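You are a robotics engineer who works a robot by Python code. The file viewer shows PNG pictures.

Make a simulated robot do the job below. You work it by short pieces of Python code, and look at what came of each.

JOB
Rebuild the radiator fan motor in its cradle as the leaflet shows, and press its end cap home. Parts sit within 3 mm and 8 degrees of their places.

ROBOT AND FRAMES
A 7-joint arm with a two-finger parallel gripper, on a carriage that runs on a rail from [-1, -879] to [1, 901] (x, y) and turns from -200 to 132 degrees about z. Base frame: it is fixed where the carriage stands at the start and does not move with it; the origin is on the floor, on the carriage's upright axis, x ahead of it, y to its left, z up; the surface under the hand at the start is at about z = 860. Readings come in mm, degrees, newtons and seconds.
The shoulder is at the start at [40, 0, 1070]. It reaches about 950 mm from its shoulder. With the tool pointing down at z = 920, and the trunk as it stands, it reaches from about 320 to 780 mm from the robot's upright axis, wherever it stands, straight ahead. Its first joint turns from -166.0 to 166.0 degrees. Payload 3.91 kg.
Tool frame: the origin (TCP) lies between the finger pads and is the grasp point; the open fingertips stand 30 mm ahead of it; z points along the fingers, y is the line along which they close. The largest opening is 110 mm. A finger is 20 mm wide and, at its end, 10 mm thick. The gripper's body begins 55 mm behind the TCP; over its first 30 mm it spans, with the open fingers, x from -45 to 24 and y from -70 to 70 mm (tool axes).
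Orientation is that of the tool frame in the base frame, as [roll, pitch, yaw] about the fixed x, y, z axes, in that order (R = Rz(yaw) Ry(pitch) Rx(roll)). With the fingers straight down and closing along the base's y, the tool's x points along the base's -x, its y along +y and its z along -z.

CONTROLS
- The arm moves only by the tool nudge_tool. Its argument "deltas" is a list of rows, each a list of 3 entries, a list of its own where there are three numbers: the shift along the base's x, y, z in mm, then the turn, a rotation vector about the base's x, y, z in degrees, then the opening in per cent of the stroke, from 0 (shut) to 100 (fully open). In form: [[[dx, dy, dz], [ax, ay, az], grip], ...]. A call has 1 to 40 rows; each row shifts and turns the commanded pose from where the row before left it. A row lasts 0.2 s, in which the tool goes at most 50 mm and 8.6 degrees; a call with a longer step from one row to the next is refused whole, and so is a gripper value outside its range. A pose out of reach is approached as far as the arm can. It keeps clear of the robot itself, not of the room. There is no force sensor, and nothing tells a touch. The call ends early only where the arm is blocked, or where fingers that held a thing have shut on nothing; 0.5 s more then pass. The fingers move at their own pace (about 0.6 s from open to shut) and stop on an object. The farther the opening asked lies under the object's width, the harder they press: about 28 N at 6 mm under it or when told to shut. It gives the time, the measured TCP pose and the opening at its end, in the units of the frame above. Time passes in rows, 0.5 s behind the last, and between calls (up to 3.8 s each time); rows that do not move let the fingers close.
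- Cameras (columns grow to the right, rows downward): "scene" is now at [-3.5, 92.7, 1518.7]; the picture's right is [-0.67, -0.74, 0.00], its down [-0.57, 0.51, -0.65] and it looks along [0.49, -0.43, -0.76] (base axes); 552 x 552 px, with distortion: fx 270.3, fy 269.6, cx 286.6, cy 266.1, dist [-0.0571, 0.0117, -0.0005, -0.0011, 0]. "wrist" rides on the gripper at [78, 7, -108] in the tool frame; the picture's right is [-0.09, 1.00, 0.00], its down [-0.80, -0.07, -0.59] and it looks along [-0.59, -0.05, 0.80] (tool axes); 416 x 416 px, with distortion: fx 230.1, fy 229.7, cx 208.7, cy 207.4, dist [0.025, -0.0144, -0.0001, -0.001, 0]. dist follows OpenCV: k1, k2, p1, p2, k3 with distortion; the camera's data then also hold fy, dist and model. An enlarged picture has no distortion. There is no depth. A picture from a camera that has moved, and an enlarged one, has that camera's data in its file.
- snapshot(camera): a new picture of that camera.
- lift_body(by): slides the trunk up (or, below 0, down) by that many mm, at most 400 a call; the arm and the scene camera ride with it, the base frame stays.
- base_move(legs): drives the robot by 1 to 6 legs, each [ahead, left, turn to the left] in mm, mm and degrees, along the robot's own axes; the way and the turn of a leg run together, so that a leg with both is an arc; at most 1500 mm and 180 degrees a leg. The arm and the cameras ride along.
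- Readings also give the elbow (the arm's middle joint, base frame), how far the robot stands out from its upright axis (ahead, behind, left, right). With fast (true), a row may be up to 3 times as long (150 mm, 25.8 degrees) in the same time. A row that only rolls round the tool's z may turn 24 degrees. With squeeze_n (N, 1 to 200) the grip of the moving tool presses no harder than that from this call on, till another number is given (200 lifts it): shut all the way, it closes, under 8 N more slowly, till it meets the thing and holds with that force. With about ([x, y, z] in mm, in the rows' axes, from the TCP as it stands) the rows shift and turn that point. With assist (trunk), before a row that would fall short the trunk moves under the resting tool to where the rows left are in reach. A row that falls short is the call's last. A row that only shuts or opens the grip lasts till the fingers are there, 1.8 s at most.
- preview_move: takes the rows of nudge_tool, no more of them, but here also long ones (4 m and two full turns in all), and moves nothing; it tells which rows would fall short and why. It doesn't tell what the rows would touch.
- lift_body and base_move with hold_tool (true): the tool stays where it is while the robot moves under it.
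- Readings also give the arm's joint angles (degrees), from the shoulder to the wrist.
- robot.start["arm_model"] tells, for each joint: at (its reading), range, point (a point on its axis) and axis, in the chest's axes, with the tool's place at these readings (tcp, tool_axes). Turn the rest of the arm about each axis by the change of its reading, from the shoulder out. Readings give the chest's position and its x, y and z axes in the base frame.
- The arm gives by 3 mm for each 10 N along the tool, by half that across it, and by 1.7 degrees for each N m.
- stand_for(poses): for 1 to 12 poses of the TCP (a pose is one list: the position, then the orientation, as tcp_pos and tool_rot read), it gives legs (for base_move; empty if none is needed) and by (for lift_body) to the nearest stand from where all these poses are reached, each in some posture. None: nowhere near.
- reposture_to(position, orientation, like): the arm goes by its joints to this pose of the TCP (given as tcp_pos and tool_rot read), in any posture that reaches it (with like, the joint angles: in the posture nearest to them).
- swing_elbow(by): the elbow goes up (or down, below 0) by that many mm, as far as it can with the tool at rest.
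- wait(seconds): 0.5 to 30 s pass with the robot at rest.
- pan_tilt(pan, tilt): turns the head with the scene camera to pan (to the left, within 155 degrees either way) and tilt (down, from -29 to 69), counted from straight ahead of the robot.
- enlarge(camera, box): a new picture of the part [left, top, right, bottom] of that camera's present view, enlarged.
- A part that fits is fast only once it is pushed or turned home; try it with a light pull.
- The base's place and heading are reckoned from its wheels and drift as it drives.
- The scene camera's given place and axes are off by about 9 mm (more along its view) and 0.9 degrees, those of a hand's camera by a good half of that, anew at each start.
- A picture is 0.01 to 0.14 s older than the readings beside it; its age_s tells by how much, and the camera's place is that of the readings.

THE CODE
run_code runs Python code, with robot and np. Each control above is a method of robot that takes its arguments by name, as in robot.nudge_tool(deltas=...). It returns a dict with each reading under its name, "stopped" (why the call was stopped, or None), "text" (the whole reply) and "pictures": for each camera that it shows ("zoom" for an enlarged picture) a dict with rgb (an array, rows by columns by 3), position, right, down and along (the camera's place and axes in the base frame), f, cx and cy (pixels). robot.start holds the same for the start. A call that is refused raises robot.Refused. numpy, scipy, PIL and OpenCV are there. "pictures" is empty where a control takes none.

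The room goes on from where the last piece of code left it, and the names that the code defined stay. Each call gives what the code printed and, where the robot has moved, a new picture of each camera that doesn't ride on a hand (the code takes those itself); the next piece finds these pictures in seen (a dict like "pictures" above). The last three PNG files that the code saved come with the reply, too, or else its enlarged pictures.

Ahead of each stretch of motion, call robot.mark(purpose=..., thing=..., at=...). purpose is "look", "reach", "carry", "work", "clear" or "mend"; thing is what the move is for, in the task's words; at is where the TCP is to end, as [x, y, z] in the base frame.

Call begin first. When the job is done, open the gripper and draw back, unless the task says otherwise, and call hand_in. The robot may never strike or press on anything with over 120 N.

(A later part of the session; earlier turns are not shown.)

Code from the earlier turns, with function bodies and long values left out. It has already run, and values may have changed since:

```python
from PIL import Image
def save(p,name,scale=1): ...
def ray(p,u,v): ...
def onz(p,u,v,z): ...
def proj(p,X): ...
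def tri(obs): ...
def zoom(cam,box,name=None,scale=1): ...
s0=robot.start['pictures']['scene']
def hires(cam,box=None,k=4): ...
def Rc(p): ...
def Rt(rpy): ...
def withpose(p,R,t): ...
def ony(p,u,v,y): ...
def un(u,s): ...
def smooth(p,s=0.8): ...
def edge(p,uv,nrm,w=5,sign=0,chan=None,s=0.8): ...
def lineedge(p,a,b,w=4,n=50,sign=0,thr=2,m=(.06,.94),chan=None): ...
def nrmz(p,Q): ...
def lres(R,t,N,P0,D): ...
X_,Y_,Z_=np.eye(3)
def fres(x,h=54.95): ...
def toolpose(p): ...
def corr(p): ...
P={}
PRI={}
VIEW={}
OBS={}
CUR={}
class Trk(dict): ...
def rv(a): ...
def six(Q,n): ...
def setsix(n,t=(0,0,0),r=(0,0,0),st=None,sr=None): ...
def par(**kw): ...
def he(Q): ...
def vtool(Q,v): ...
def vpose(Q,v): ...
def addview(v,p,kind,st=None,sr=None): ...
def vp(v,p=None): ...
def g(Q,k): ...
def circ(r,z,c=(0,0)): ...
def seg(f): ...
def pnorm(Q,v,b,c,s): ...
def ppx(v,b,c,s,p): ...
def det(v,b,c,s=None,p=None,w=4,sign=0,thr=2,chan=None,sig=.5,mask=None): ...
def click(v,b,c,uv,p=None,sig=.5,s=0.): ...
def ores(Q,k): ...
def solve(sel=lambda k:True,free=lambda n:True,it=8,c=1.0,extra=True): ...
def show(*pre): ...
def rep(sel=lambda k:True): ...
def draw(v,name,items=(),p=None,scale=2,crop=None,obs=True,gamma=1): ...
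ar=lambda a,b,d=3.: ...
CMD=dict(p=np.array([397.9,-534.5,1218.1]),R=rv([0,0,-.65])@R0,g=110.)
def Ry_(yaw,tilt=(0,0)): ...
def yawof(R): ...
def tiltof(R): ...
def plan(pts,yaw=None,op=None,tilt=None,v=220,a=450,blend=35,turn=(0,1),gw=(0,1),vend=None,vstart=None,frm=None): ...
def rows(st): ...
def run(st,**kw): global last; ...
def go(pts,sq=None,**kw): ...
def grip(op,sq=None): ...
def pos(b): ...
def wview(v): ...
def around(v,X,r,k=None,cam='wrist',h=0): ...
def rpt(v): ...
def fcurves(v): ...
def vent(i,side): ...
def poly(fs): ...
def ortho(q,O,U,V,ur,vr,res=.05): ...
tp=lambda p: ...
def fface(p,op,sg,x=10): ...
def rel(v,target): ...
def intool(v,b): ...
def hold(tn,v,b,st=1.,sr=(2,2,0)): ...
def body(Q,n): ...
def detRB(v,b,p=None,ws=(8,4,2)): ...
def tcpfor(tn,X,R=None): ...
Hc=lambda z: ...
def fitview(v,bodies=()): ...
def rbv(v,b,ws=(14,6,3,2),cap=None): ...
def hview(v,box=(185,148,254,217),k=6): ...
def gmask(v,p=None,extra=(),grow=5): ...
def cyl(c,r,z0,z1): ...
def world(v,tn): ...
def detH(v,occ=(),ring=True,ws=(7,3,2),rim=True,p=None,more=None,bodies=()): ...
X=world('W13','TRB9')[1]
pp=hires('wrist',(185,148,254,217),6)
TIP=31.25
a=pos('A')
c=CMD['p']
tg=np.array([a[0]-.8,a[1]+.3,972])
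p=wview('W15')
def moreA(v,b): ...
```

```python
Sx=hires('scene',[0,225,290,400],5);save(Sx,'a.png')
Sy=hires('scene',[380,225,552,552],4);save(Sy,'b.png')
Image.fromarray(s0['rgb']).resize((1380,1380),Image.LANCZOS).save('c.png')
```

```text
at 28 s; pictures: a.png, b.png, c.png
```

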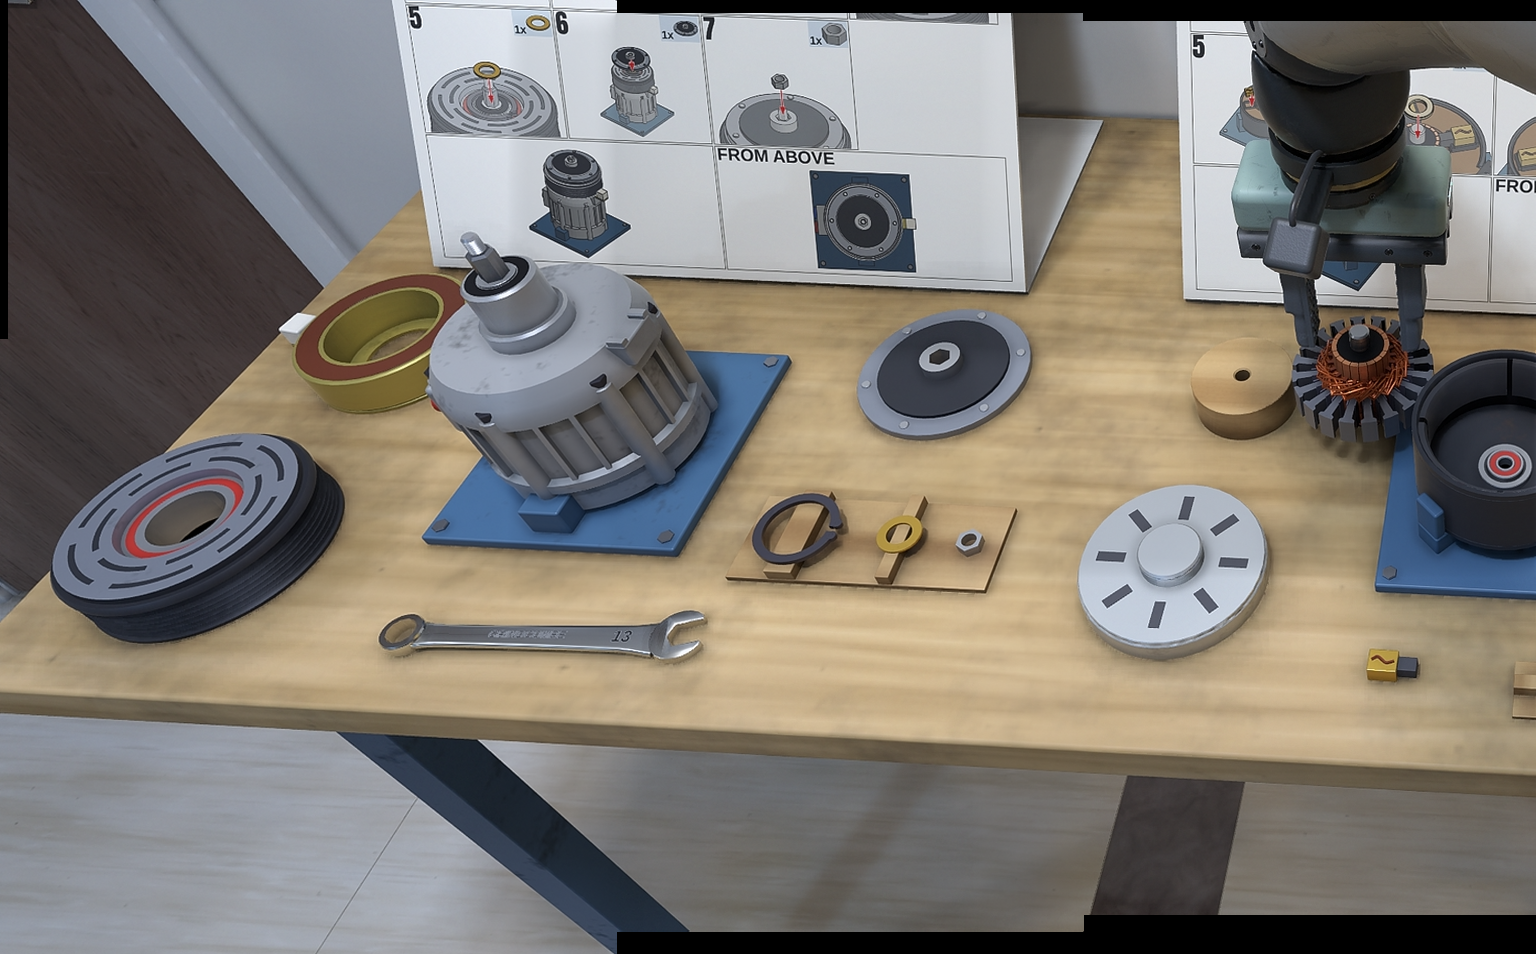

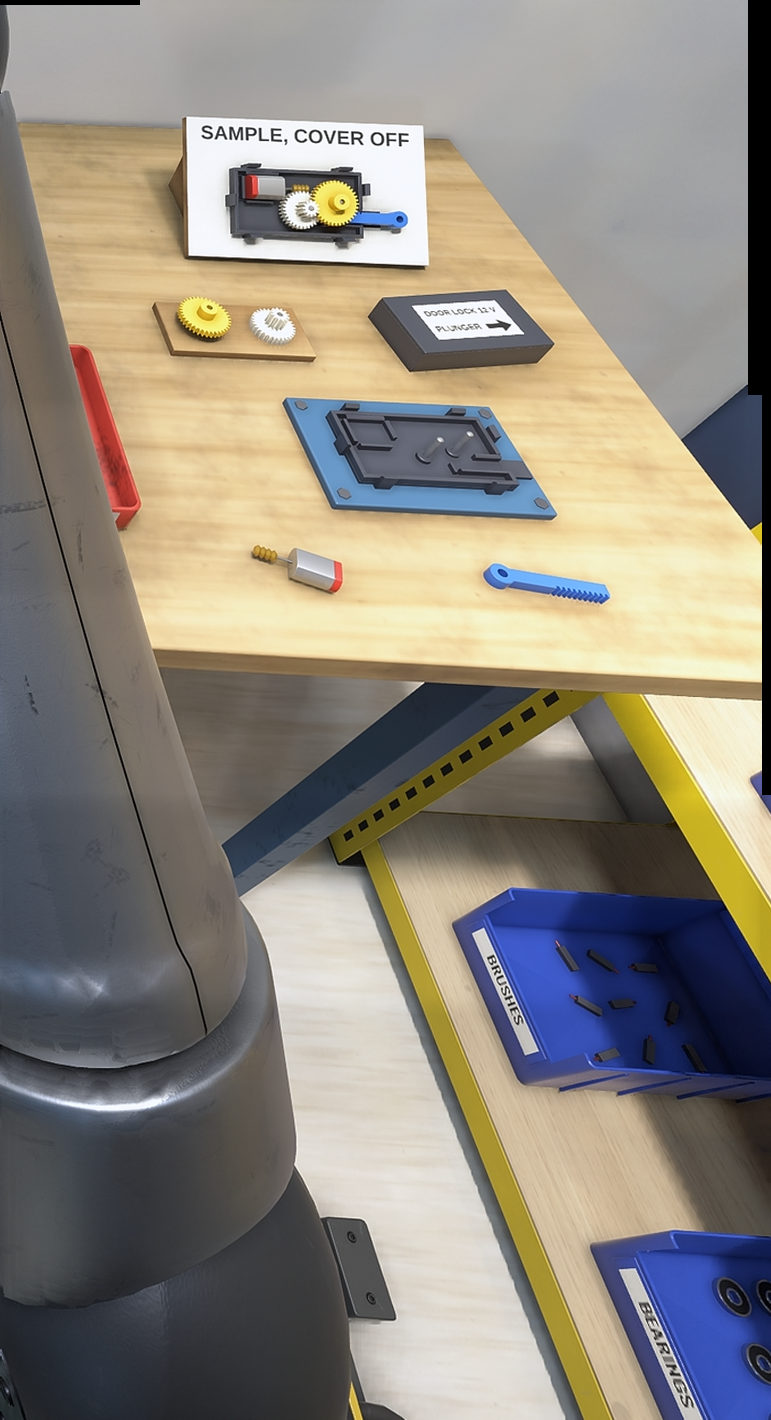

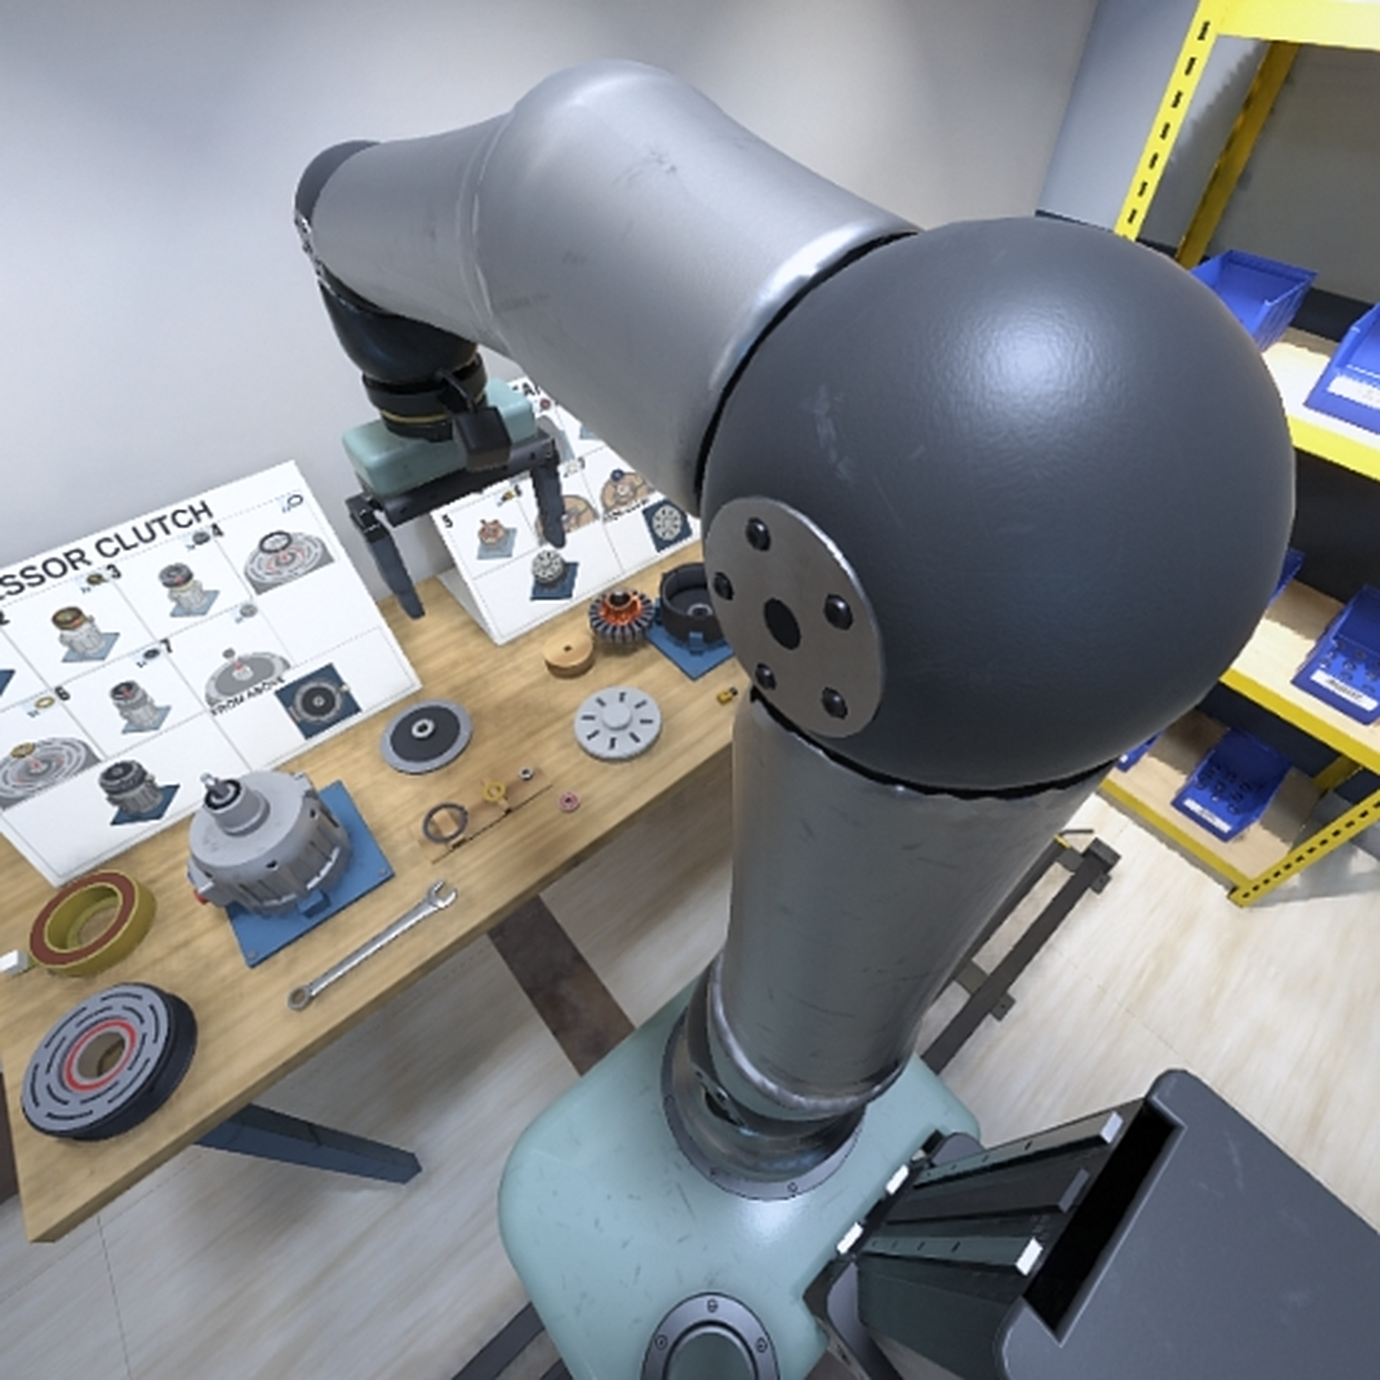

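```python
W15a=hires('wrist',[158,92,280,212],6)
for w in(3,2):
    det('W15','A','comi',p=W15a,sign=1,w=w,chan=(1,0,-1),thr=8)
    det('W15','H','ringo',sign=-1,w=w,thr=5,sig=1);det('W15','RB3','rb1',sign=-1,chan=(1,-.5,-.5),w=w);det('W15','RB3','rb2',sign=1,chan=(1,-.5,-.5),w=w)
    solve()
show('A.','a_','RB3','H.','h_');rpt('W15');rep(lambda k:k[0]=='W15')
im=ortho(vp('W15',W15a),pos('A')+[0,0,P['a_zl']],-Y_,-X_,(-50,50),(-50,50),.1);Image.fromarray(im).save('a.png')
draw('W15','b.png',[('A','como'),('A','shaft'),('A','lam')],p=W15a,scale=1.7,gamma=.8)
par(a_zh=-22);CUR['hook']=circ('a_rc','a_zh')
draw('W10','c.png',[('A','como'),('A','hook'),('A','lam')],scale=3,crop=(880,560,1272,900))
```

```text
A.x=551.09(0.26)  A.y=-229.07(0.18)  A.z=942.62(0.38)
a_rc=17.00(0.00)  a_rb=14.23(0.02)  a_zc=-11.32(0.23)  a_rs=5.00(0.00)  a_rl=43.00(0.00)  a_zl=-32.00(0.00)
RB3.x=498.23(0.24)  RB3.y=-319.12(0.18)  RB3.z=891.90(0.32)  RB3.a=-0.26(0.27)  RB3.b=-0.02(0.25)
H.x=498.25(0.24)  H.y=-319.03(0.18)  H.c=-0.05(0.08)
h_bs=62.04(0.06)  h_zb=868.53(0.34)  h_zr=890.06(0.32)  h_ro=15.64(0.02)  h_ri=12.44(0.02)  h_zf=885.56(0.32)  h_rh=5.88(0.02)  h_zrim=933.02(0.31)  h_Ro=52.93(0.05)  h_Ri=49.58(0.05)  h_zm=926.85(0.00)  h_Rm=45.00(0.00)  h_hx=3.96(0.01)
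W15 tool [ 548.75 -230.14  971.13] -cmd [-1.8  -1.3  -0.87] tilt [-0.03  0.06] yaw 0.32
W15/H/rimo n57 0.18; W15/H/rimi n41 0.62; W15/A/comi n90 0.26; W15/H/ringo n90 0.17; W15/RB3/rb1 n90 0.16; W15/RB3/rb2 n90 0.15
at 28 s; pictures: a.png, b.png, c.png
```

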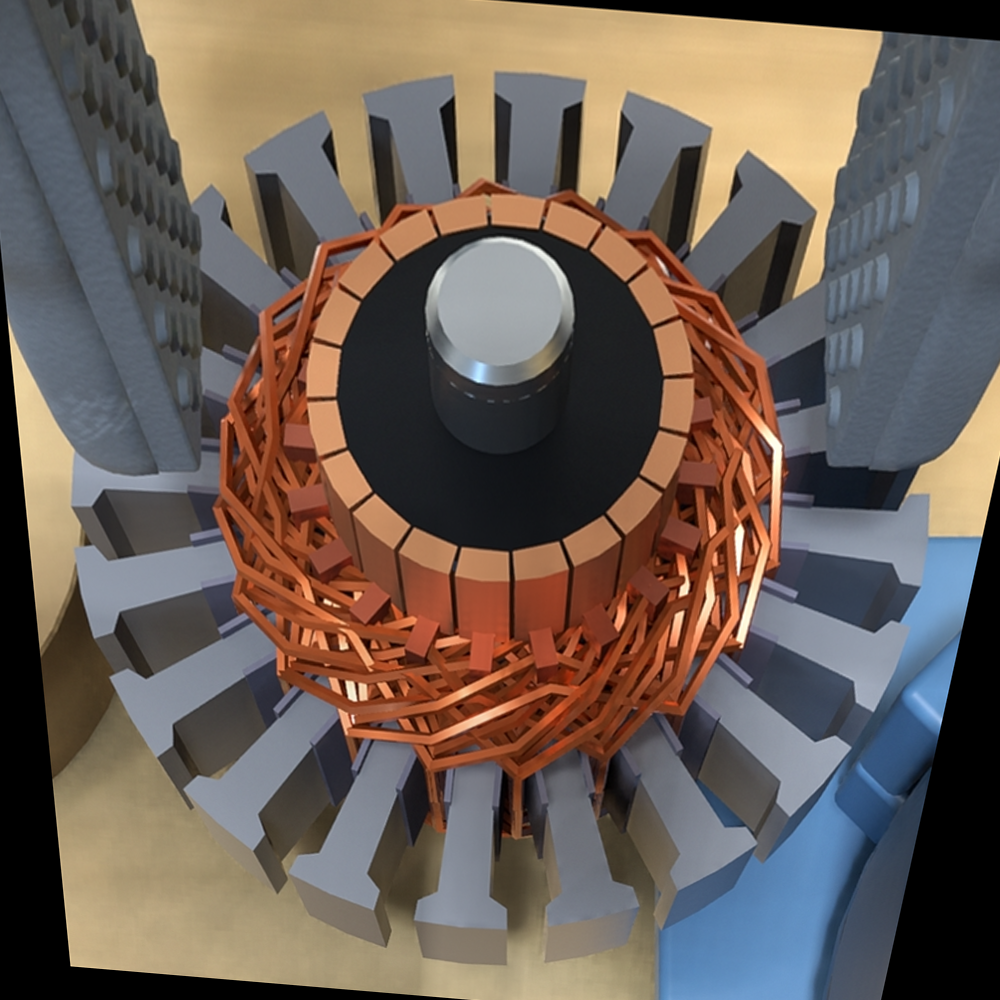

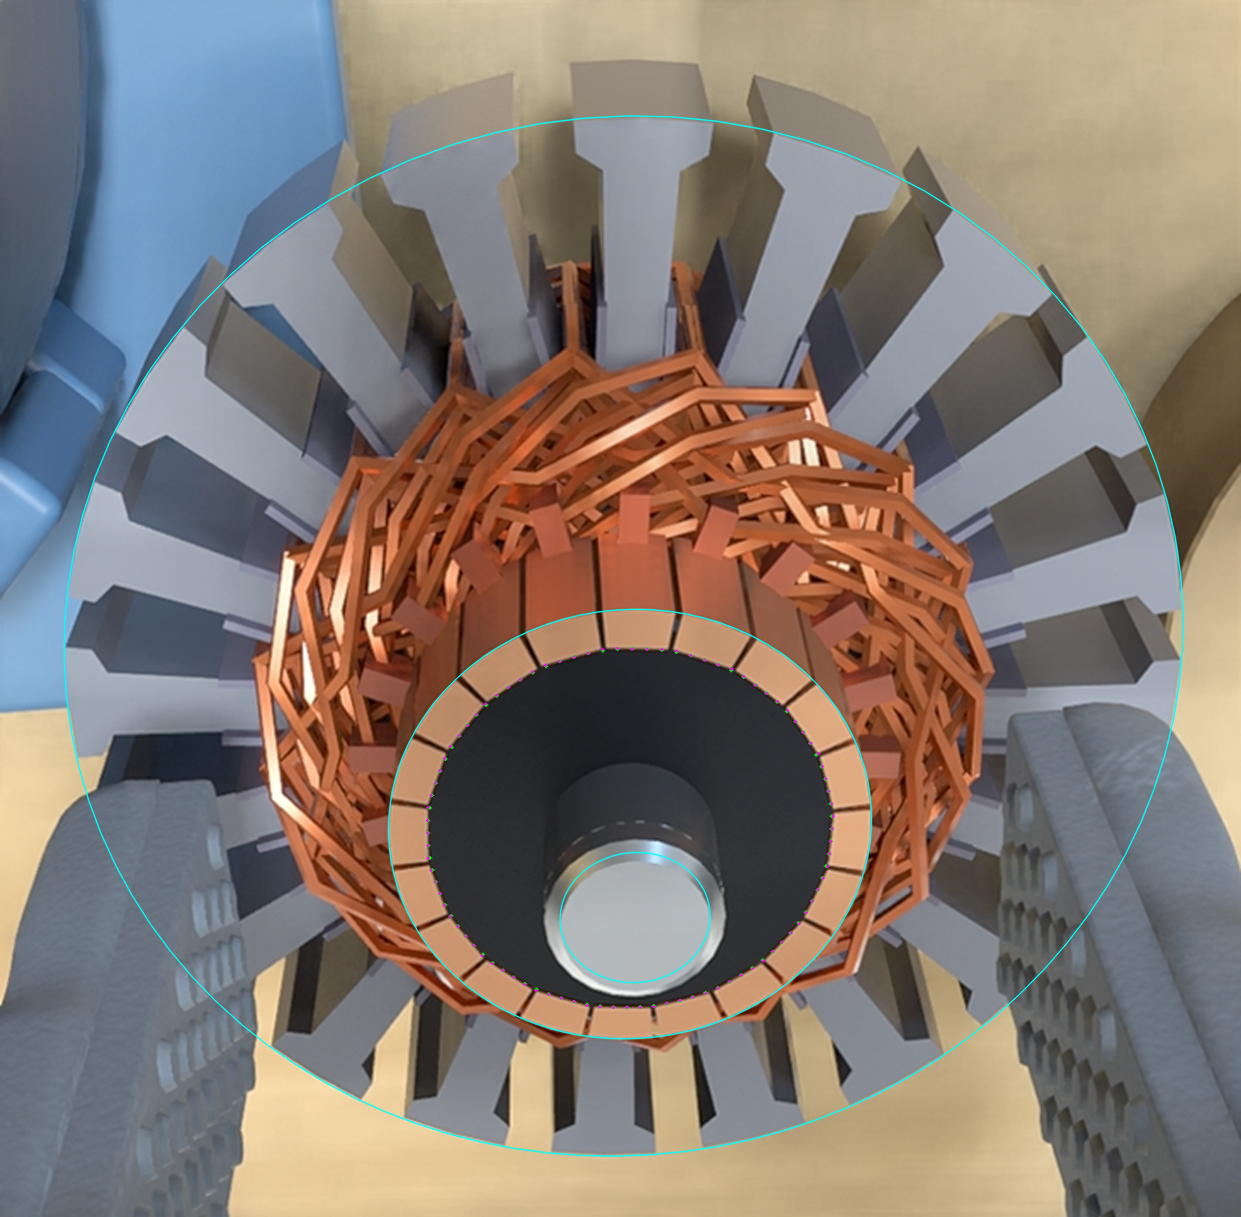

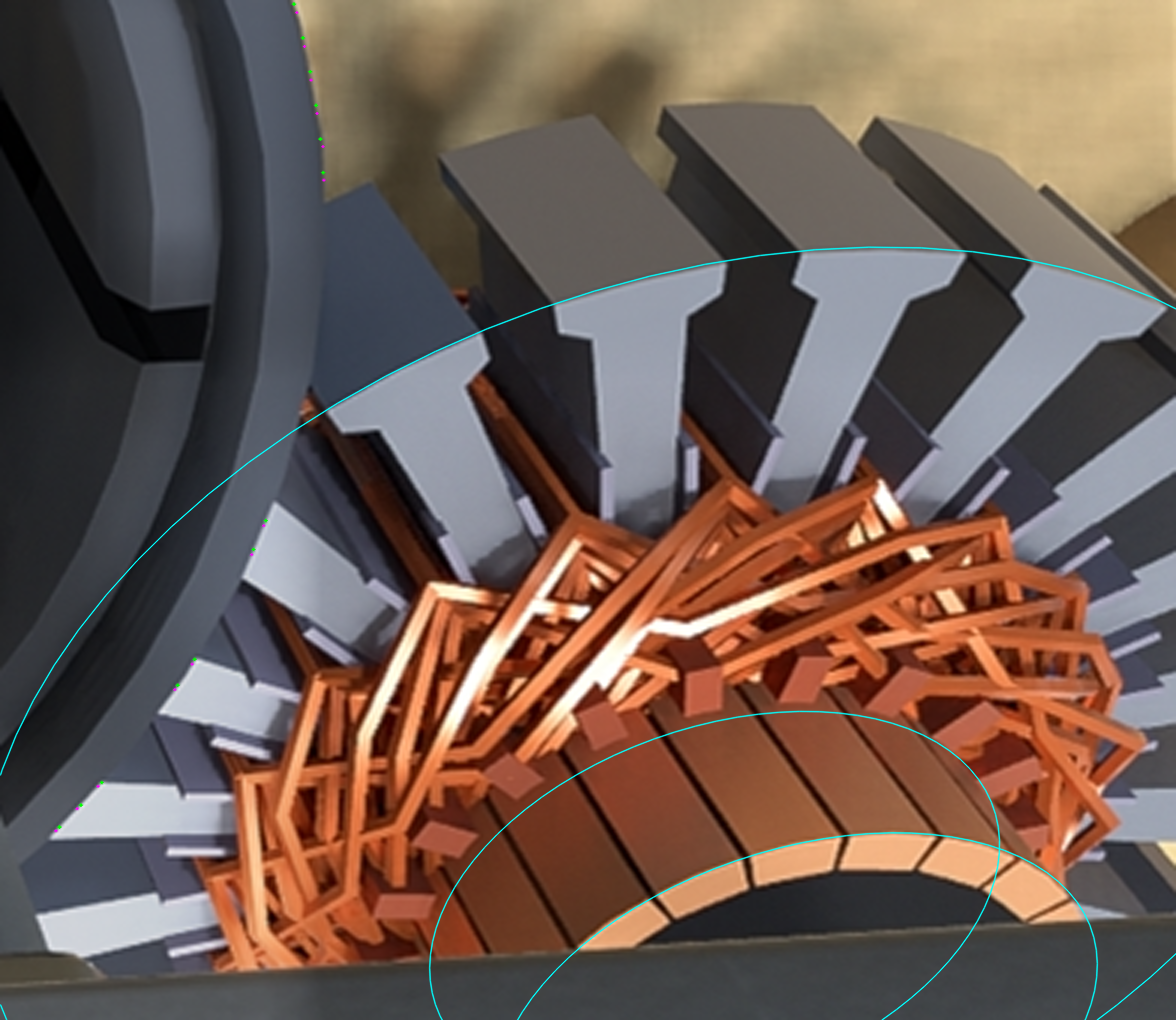

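```python
P['A.c']=-5.4;PRI['A.c']=(-5.4,2);par(a_tw=2.75,a_zb=-52)
def tooth(i,sg): return lambda Q:np.array([[32.5,sg*Q['a_tw'],Q['a_zl']],[38,sg*Q['a_tw'],Q['a_zl']]])[::-sg]@rv([0,0,18*i]).T
CUR['teeth']=poly([tooth(i,sg) for i in range(20) for sg in(-1,1)]);CUR['lamb']=circ('a_rl','a_zb')
st_=np.array([i+t for i in range(40) for t in(.15,.5,.85)]);sl_=np.array([18.*i+t for i in range(20) for t in(-4,-1.5,1.5,4)])
def detA(v,b,p=None,w=2):
    m=gmask(v,p) if VIEW[v]['kind']=='w' else None
    det(v,b,'comi',p=p,sign=1,w=w,chan=(1,0,-1),thr=8,mask=m);det(v,b,'teeth',st_,p=p,sign=-1,w=min(w,5),thr=4,mask=m)
    if w<=3: det(v,b,'lam',sl_,p=p,w=w,thr=5,mask=m);det(v,b,'shaft',p=p,w=w,thr=4,mask=m,sig=1)
for k in [k for k in OBS if k[1:]==('A','O')]: OBS.pop(k)
P['A.z']+=.7;P['a_zc']-=.7;P['a_zl']-=.7
for w in(3,2):
    detA('W15','A',W15a,w);detA('W10','A',None,w);detA('W5','A',None,w);solve()
show('A.','a_');rep(lambda k:k[1]=='A')
for v in VIEW:
    if 'cmd' in VIEW[v] and any(k[0]==v and not k[1].startswith('T') for k in OBS): rpt(v)
def err(v): return vtool(P,v)[1]-VIEW[v]['cmd']['p']
goal=pos('A')+[0,0,P['a_zc']-10.3+TIP]
tg=goal-(.5*err('W15')+.5*np.array([.3,-.1,0]));print(goal,tg)
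go([tg+[0,0,11],tg],v=50,a=150,blend=6)
wview('W16');VIEW['W16']['pic']=hires('wrist',[20,60,300,262],4);W16a=hires('wrist',[152,100,286,228],6)
for w in(10,5,3,2):
    detA('W16','A',W16a,w);det('W16','RB3','rb1',sign=-1,chan=(1,-.5,-.5),w=w);det('W16','RB3','rb2',sign=1,chan=(1,-.5,-.5),w=w);fitview('W16')
solve();rpt('W16');print(intool('W16','A'));rep(lambda k:k[0]=='W16');draw('W16','a.png',p=W16a,scale=1.5)
```

```text
A.x=551.23(0.25)  A.y=-229.08(0.18)  A.z=943.54(0.31)  A.c=-5.41(0.06)
a_rc=17.00(0.00)  a_rb=14.27(0.02)  a_zc=-12.39(0.06)  a_rs=4.99(0.02)  a_rl=42.94(0.05)  a_zl=-33.03(0.07)  a_zh=-22.00(0.00)  a_tw=2.42(0.01)  a_zb=-52.00(0.00)
W1/A/comi n80 0.13; S1/A/comi n87 0.09; S0/A/comi n79 0.08; W5/A/comi n68 0.19; W15/A/comi n90 0.19; W15/A/teeth n89 0.49; W15/A/lam n58 0.14; W15/A/shaft n63 0.10; W10/A/comi n10 0.16; W10/A/teeth n46 0.30; W10/A/lam n15 0.07; W5/A/teeth n94 0.21; W5/A/lam n61 0.13; W5/A/shaft n37 0.12
W2 tool [385.27 -31.68 925.02] -cmd [ 1.7  -0.51  0.02] tilt [-0.11  0.13] yaw 24.71
W3 tool [381.66 -30.   890.41] -cmd [ 0.41 -0.68 -0.1 ] tilt [-0.13  0.11] yaw 25.15
W5 tool [ 419.08 -153.98  998.59] -cmd [ 0.48  0.02 -0.41] tilt [ 0.03 -0.21] yaw 25.22
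W6 tool [397.08 -78.25 914.31] -cmd [ 0.58 -2.09 -0.69] tilt [-0.07 -0.02] yaw -56.04
W7 tool [396.97 -75.15 889.54] -cmd [ 0.76 -0.7  -0.45] tilt [-0.11  0.06] yaw -55.98
W10 tool [ 497.47 -317.52  940.16] -cmd [1.31 0.89 0.55] tilt [0.03 0.01] yaw -0.17
W11 tool [ 496.33 -319.96  923.47] -cmd [ 0.65 -0.01  0.28] tilt [ 0.03 -0.04] yaw -0.18
W12 tool [ 497.28 -318.82  921.28] -cmd [1.09 0.42 1.42] tilt [ 0.02 -0.03] yaw -0.17
W13 tool [ 497.29 -318.83  921.24] -cmd [1.25 0.53 2.07] tilt [ 0.05 -0.03] yaw -0.17
W14 tool [ 497.01 -319.65  921.23] -cmd [ 0.98 -0.3   2.06] tilt [ 0.07 -0.  ] yaw -0.19
W15 tool [ 548.67 -230.16  971.25] -cmd [-1.88 -1.32 -0.75] tilt [-0.01 -0.02] yaw 0.3
[ 551.23 -229.08  952.1 ] [ 552.02 -228.37  952.47]
t=28.9 rows=4 stop=None cmd=[ 552.02 -228.37  952.47] read=[552.2, -230.4, 952.9] d=[ 0.18 -2.03  0.43] yaw 0.00/0.30 tilt=[-0.1 -0.2] op=50.2 q=[-24.3, 39.2, 6.5, 87.4, -5.2, 53.7, 31.5]
cam-tool [ 2.31 -1.88 -0.46] [-0.09 -0.  ] 0.23
W16 tool [ 552.86 -230.14  952.71] -cmd [ 0.84 -1.77  0.23] tilt [-0.03 -0.05] yaw 0.26
[1.57 1.04 9.2 ]
W16/A/comi n90 0.25; W16/A/teeth n76 0.60; W16/RB3/rb1 n90 0.07; W16/RB3/rb2 n90 0.12; W16/A/lam n58 0.15; W16/A/shaft n59 0.14
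at 29 s; pictures: scene, a.png
```

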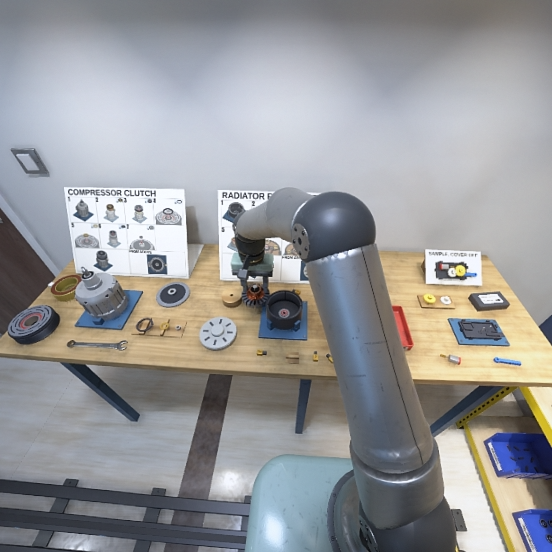

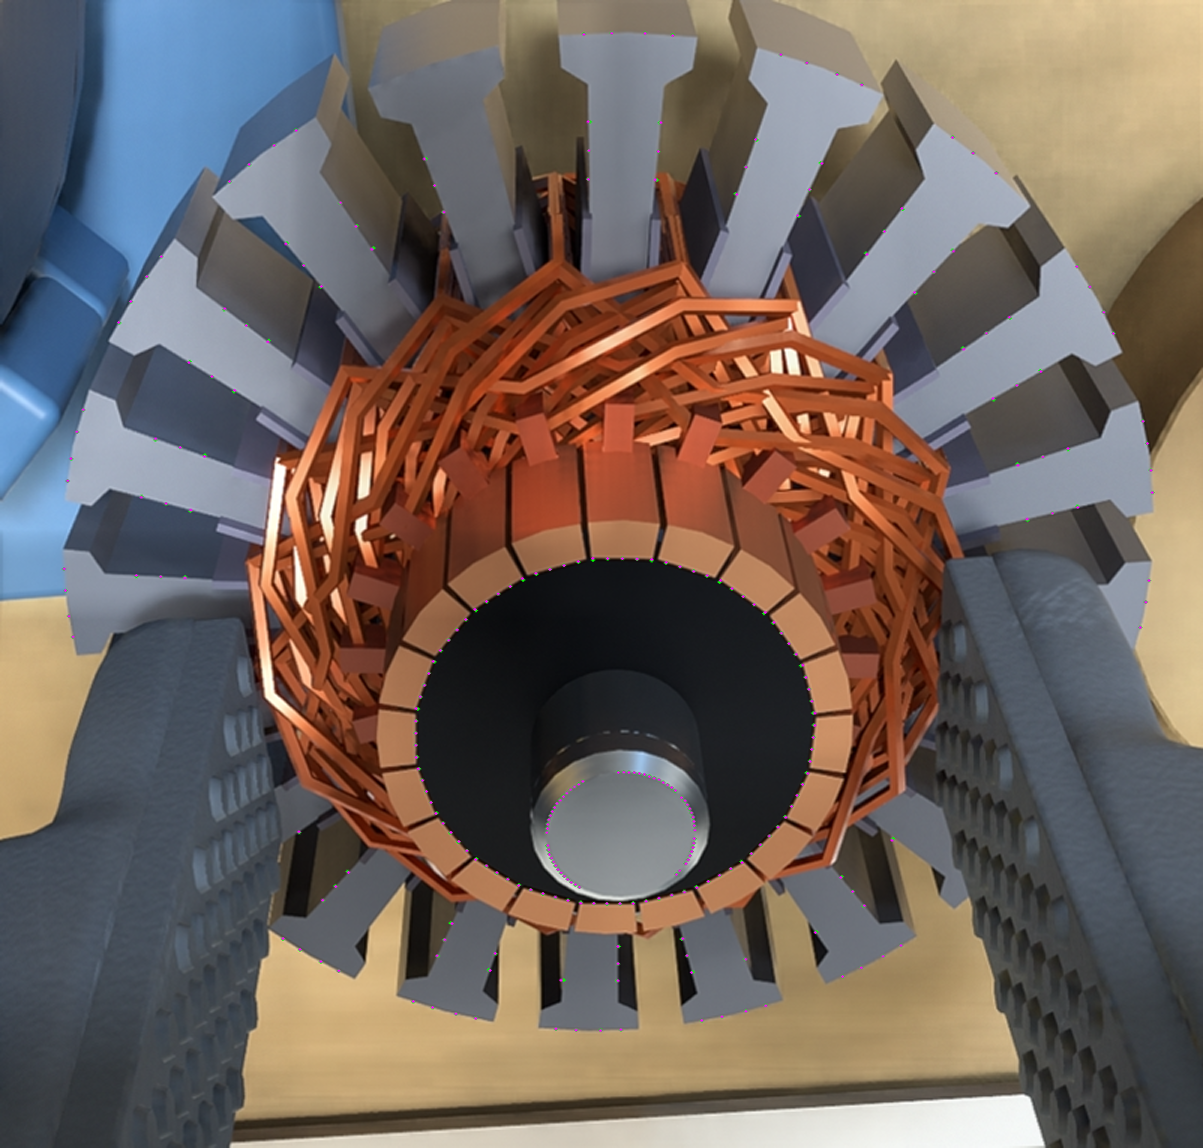

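```python
run([dict(CMD,p=CMD['p']+[-.3,.9,0],g=41)],squeeze_n=30)
grip(0)
wview('W17');VIEW['W17']['pic']=hires('wrist',[150,94,286,228],6)
def fitTA(v,tn,p=None,ws=(12,6,3,2,2)):
    for w in ws:
        detA(v,tn,p,w);solve(sel=lambda k:k[:2]==(v,tn),free=lambda n:n.startswith(tn+'.'),extra=False)
    show(tn+'.');R,t=body(P,tn);print('shaft end in tool',t+R@[0,0,-85.3])
hold('TA16','W16','A',st=2,sr=3);show('TA16');fitTA('W16','TA16',W16a)
hold('TA17','W16','A',st=2,sr=3);P['TA17.y']=0;fitTA('W17','TA17');rep(lambda k:k[0]=='W17');draw('W17','a.png',scale=1.5)
```

```text
t=29.5 rows=1 stop=None cmd=[ 551.72 -227.47  952.47] read=[552.4, -228.8, 953.1] d=[ 0.68 -1.33  0.63] yaw 0.00/0.30 tilt=[-0.1 -0.2] op=41.0 q=[-24.4, 39.3, 6.5, 87.3, -5.2, 53.7, 31.6]
t=30.1 rows=1 stop=None cmd=[ 551.72 -227.47  952.47] read=[552.4, -228.7, 953.1] d=[ 0.68 -1.23  0.63] yaw 0.00/0.30 tilt=[-0.1 -0.2] op=33.5 q=[-24.4, 39.3, 6.5, 87.3, -5.2, 53.7, 31.6]
cam-tool [ 2.02 -2.45 -0.35] [-0.09 -0.01] 0.25
TA16.x=1.57(0.00)  TA16.y=1.04(0.00)  TA16.z=9.20(0.00)  TA16.a=0.03(0.00)  TA16.b=0.05(0.00)  TA16.c=-5.67(0.00)
TA16.x=1.57(0.02)  TA16.y=1.04(0.02)  TA16.z=9.22(0.04)  TA16.a=0.02(0.04)  TA16.b=0.04(0.04)  TA16.c=-5.67(0.03)
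shaft end in tool [ 1.63  1.08 94.52]
TA17.x=1.52(0.03)  TA17.y=0.01(0.02)  TA17.z=9.17(0.04)  TA17.a=0.04(0.04)  TA17.b=0.02(0.04)  TA17.c=-5.69(0.03)
shaft end in tool [ 1.55  0.06 94.47]
W17/TA17/comi n90 0.27; W17/TA17/teeth n77 0.61; W17/TA17/lam n57 0.12; W17/TA17/shaft n59 0.13
at 30 s; pictures: scene, a.png
```

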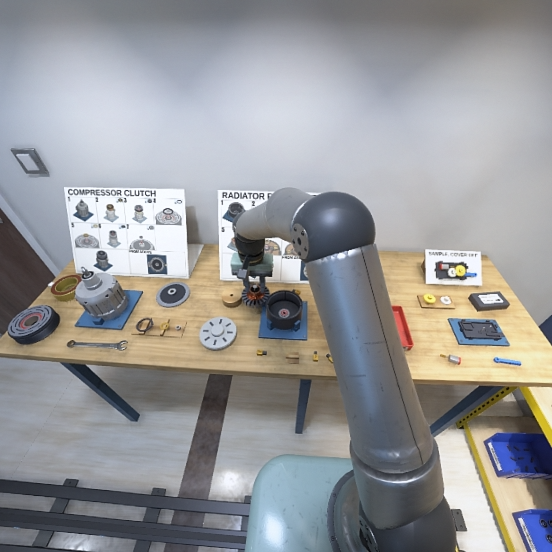

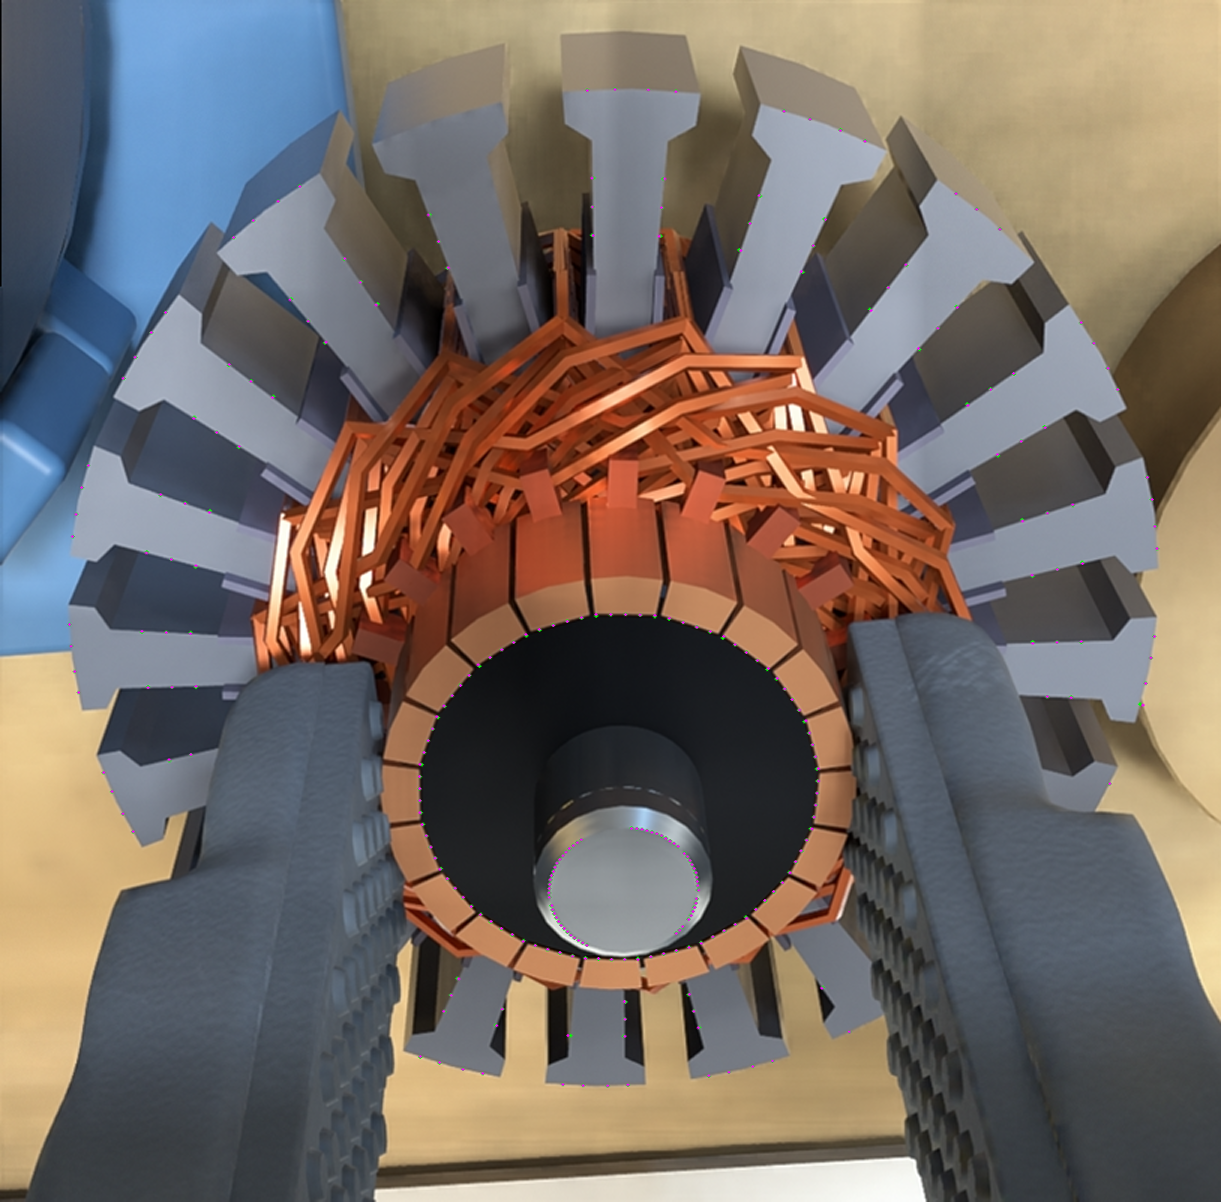

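```python
tg=tcpfor('TA17',Hc(908+85.3))-[.8,.2,0]
robot.mark(purpose='carry',thing='armature',at=[tg[0],tg[1],964])
c=CMD['p']
r=go([[c[0],c[1],1052],[tg[0],tg[1],1052],tg],blend=[32,25],v=120,a=220,vend=(18,35),vstart=(8,40))
p=wview('W18');save(p,'b.png',2);VIEW['W18']['pic']=hires('wrist',[110,25,320,240],4);W18a=hires('wrist',[150,94,286,228],6)
def copyb(n,o,st=2,sr=3): setsix(n,pos(o),[P[o+'.'+k] for k in 'abc'],st=st,sr=sr)
copyb('TA18','TA17');fitTA('W18','TA18',W18a)
def measA(v,tn):
    X=world(v,tn)[1];detH(v,[cyl(X,44,X[2]-54,X[2]-32)],ring=False,ws=(10,5,3,2));rep(lambda k:k[0]==v);rpt(v)
    R,t=world(v,tn);e=t+R@[0,0,-85.3]-Hc(0);print('top',t-Hc(0),'end',e);return e
e=measA('W18','TA18');draw('W18','a.png',scale=1.4)
```

```text
t=33.5 rows=15 stop=None cmd=[ 499.03 -319.3  1002.47] read=[499.1, -319.5, 1002.9] d=[ 0.07 -0.2   0.43] yaw 0.00/0.30 tilt=[-0.1 -0.2] op=33.5 q=[-17.7, 24.0, 5.9, 104.6, -3.2, 51.5, 24.2]
cam-tool [ 1.04 -0.06 -1.63] [-0.08 -0.02] 0.29
TA18.x=1.51(0.03)  TA18.y=0.00(0.02)  TA18.z=9.18(0.04)  TA18.a=0.02(0.04)  TA18.b=0.03(0.04)  TA18.c=-5.71(0.03)
shaft end in tool [ 1.55  0.04 94.48]
W18/TA18/comi n90 0.23; W18/TA18/teeth n82 0.62; W18/TA18/lam n55 0.11; W18/TA18/shaft n59 0.11; W18/G/hexNR n24 0.13; W18/G/hexNL n24 0.15; W18/H/rimo n35 0.23; W18/H/rimi n55 0.60
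W18 tool [ 498.87 -319.45 1002.89] -cmd [-0.17 -0.15  0.42] tilt [-0.04 -0.1 ] yaw 0.24
top [ -0.94  -0.37 993.71] end [ -0.83  -0.39 908.41]
at 33 s; pictures: scene, b.png, a.png
```

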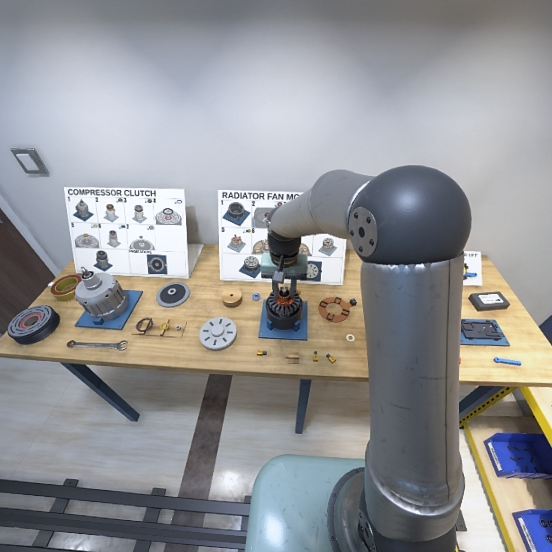

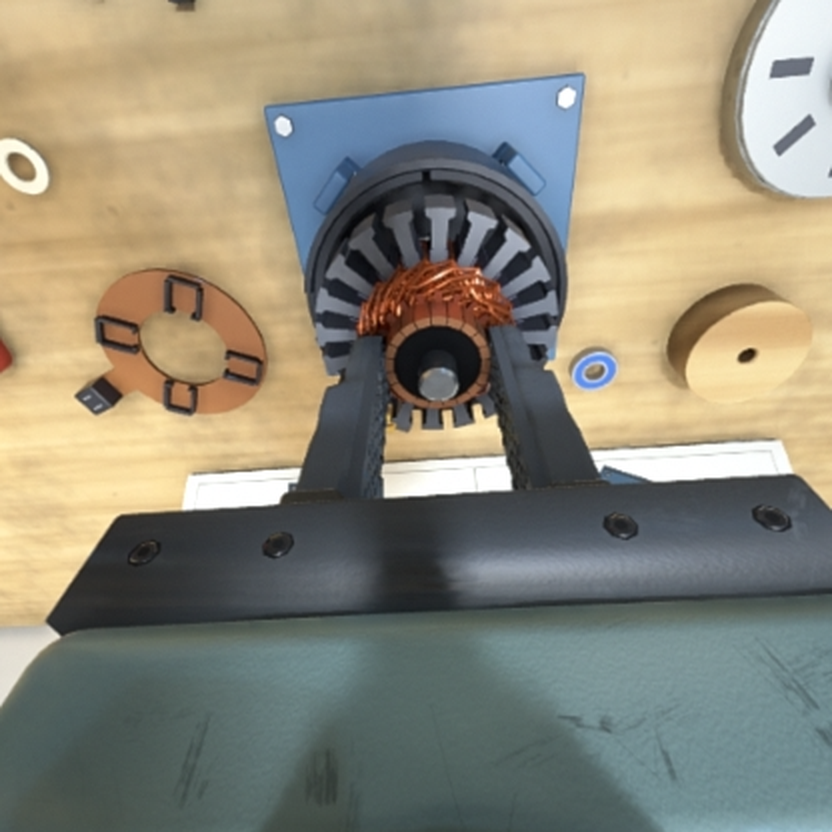

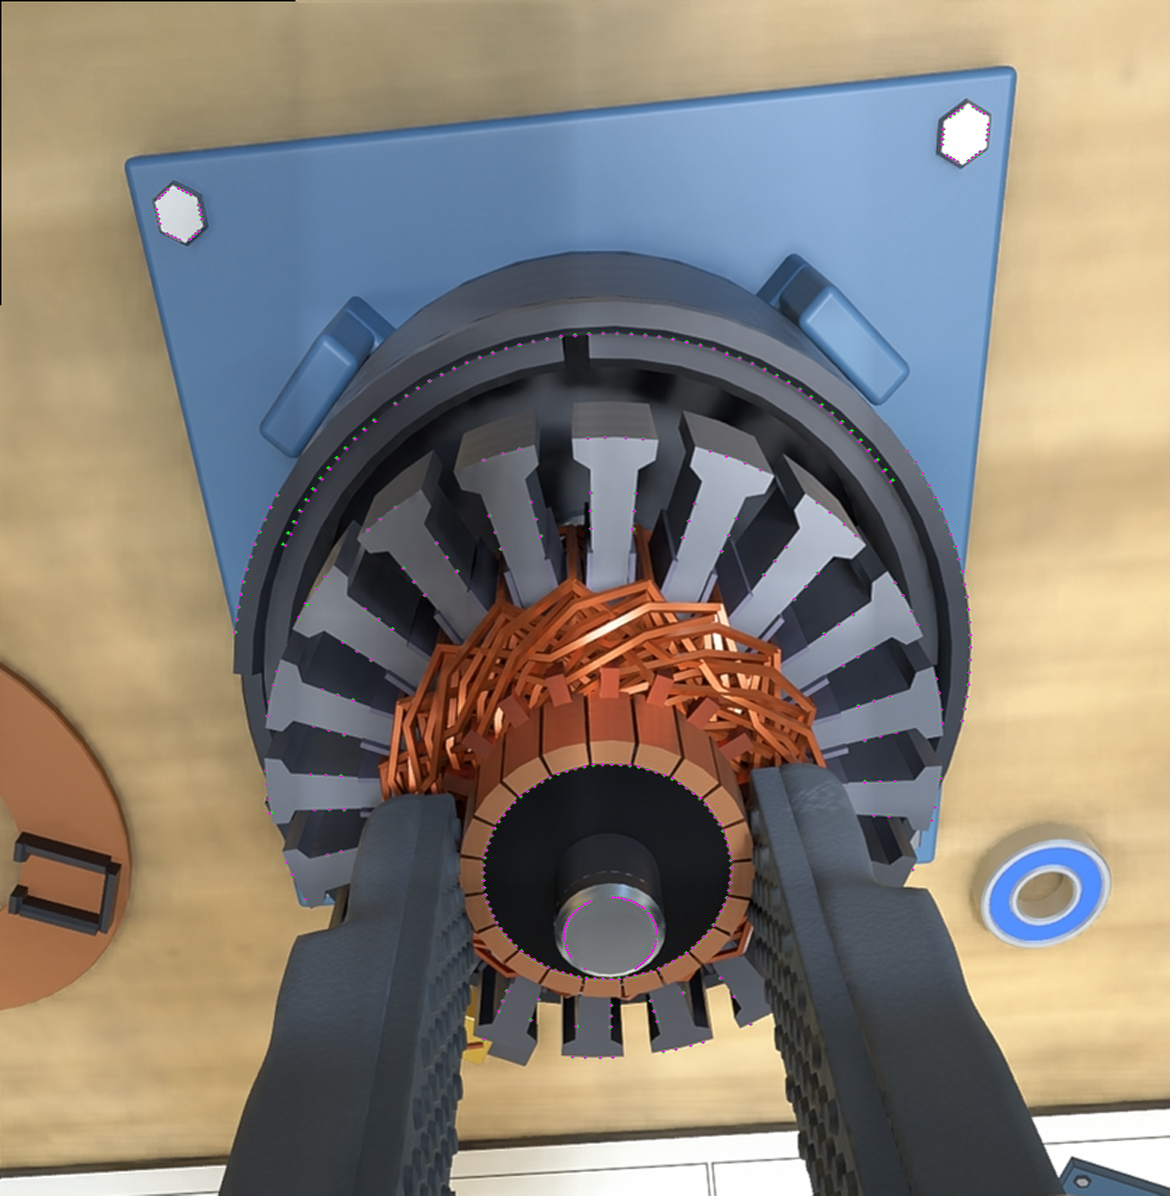

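```python
W18p=hires('wrist',[28,122,142,216],6);W18b=hires('wrist',[262,150,331,219],6)
tg=CMD['p']+[-e[0]*.7,-e[1]*.7,894.3-e[2]]
go([tg+[0,0,8],tg],v=25,a=100,blend=4)
wview('W19');VIEW['W19']['pic']=hires('wrist',[110,25,320,240],4);e=measA('W19','TA18')
```

```text
t=34.7 rows=5 stop=None cmd=[ 499.62 -319.03  988.36] read=[500.0, -320.0, 988.6] d=[ 0.38 -0.97  0.24] yaw 0.00/0.30 tilt=[-0.1 -0.1] op=33.5 q=[-17.8, 25.3, 5.8, 105.2, -3.4, 49.7, 24.4]
cam-tool [ 0.09 -1.41 -0.26] [-0.11  0.01] 0.26
W19/G/hexNR n24 0.11; W19/G/hexNL n24 0.11; W19/H/rimo n51 0.27; W19/H/rimi n56 0.52
W19 tool [ 499.39 -319.67  988.39] -cmd [-0.22 -0.64  0.03] tilt [-0.04 -0.08] yaw 0.25
top [ -0.42  -0.59 979.21] end [ -0.35  -0.61 893.91]
at 35 s; pictures: scene, 297_zoom.png, 298_zoom.png, 299_zoom.png
```

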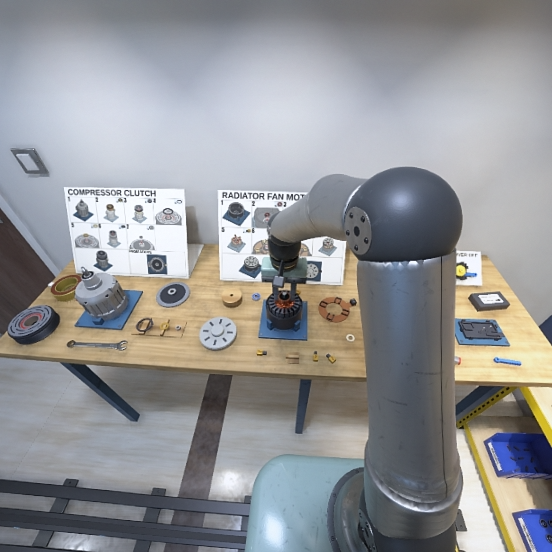

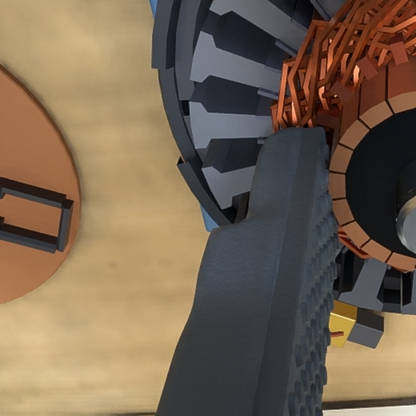

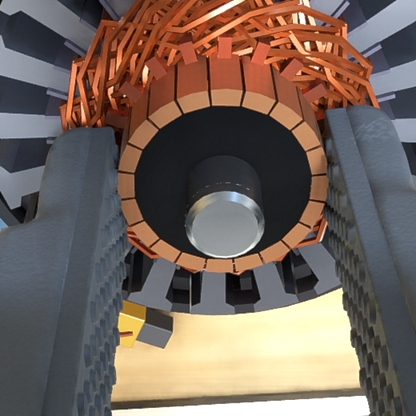

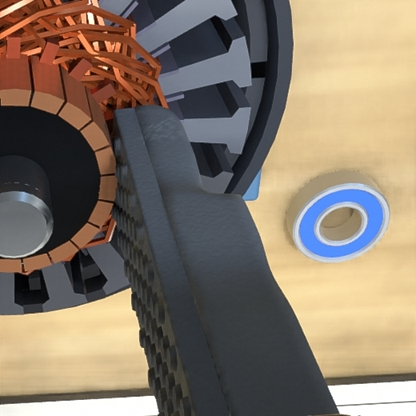

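```python
tg=CMD['p']+[-e[0]*.8,-e[1]*.9,-6]
go([tg+[0,0,5],tg],v=8,a=100,blend=.4)
wview('W20');VIEW['W20']['pic']=hires('wrist',[105,25,325,240],4);copyb('TA20','TA18');fitTA('W20','TA20',ws=(4,2,2));e=measA('W20','TA20');draw('W20','a.png',scale=1)
```

```text
t=36.0 rows=5 stop=None cmd=[ 499.9  -318.48  982.36] read=[499.8, -317.7, 981.4] d=[-0.1   0.78 -0.96] yaw 0.00/0.30 tilt=[-0.1 -0.2] op=33.5 q=[-18.0, 25.9, 5.8, 105.4, -3.5, 48.8, 24.6]
cam-tool [ 0.46  0.95 -0.64] [-0.17 -0.07] 0.21
TA20.x=1.55(0.04)  TA20.y=-0.03(0.03)  TA20.z=9.14(0.06)  TA20.a=0.03(0.06)  TA20.b=0.04(0.06)  TA20.c=-5.72(0.04)
shaft end in tool [ 1.61  0.02 94.44]
W20/TA20/comi n90 0.27; W20/TA20/teeth n81 0.40; W20/TA20/lam n60 0.08; W20/TA20/shaft n66 0.15; W20/G/hexNR n24 0.11; W20/G/hexNL n24 0.12; W20/H/rimo n71 0.25; W20/H/rimi n52 0.41
W20 tool [ 499.75 -318.35  981.5 ] -cmd [-0.15  0.12 -0.86] tilt [-0.07 -0.13] yaw 0.23
top [ -0.1    0.69 972.36] end [  0.04   0.63 887.06]
at 36 s; pictures: scene, a.png
```

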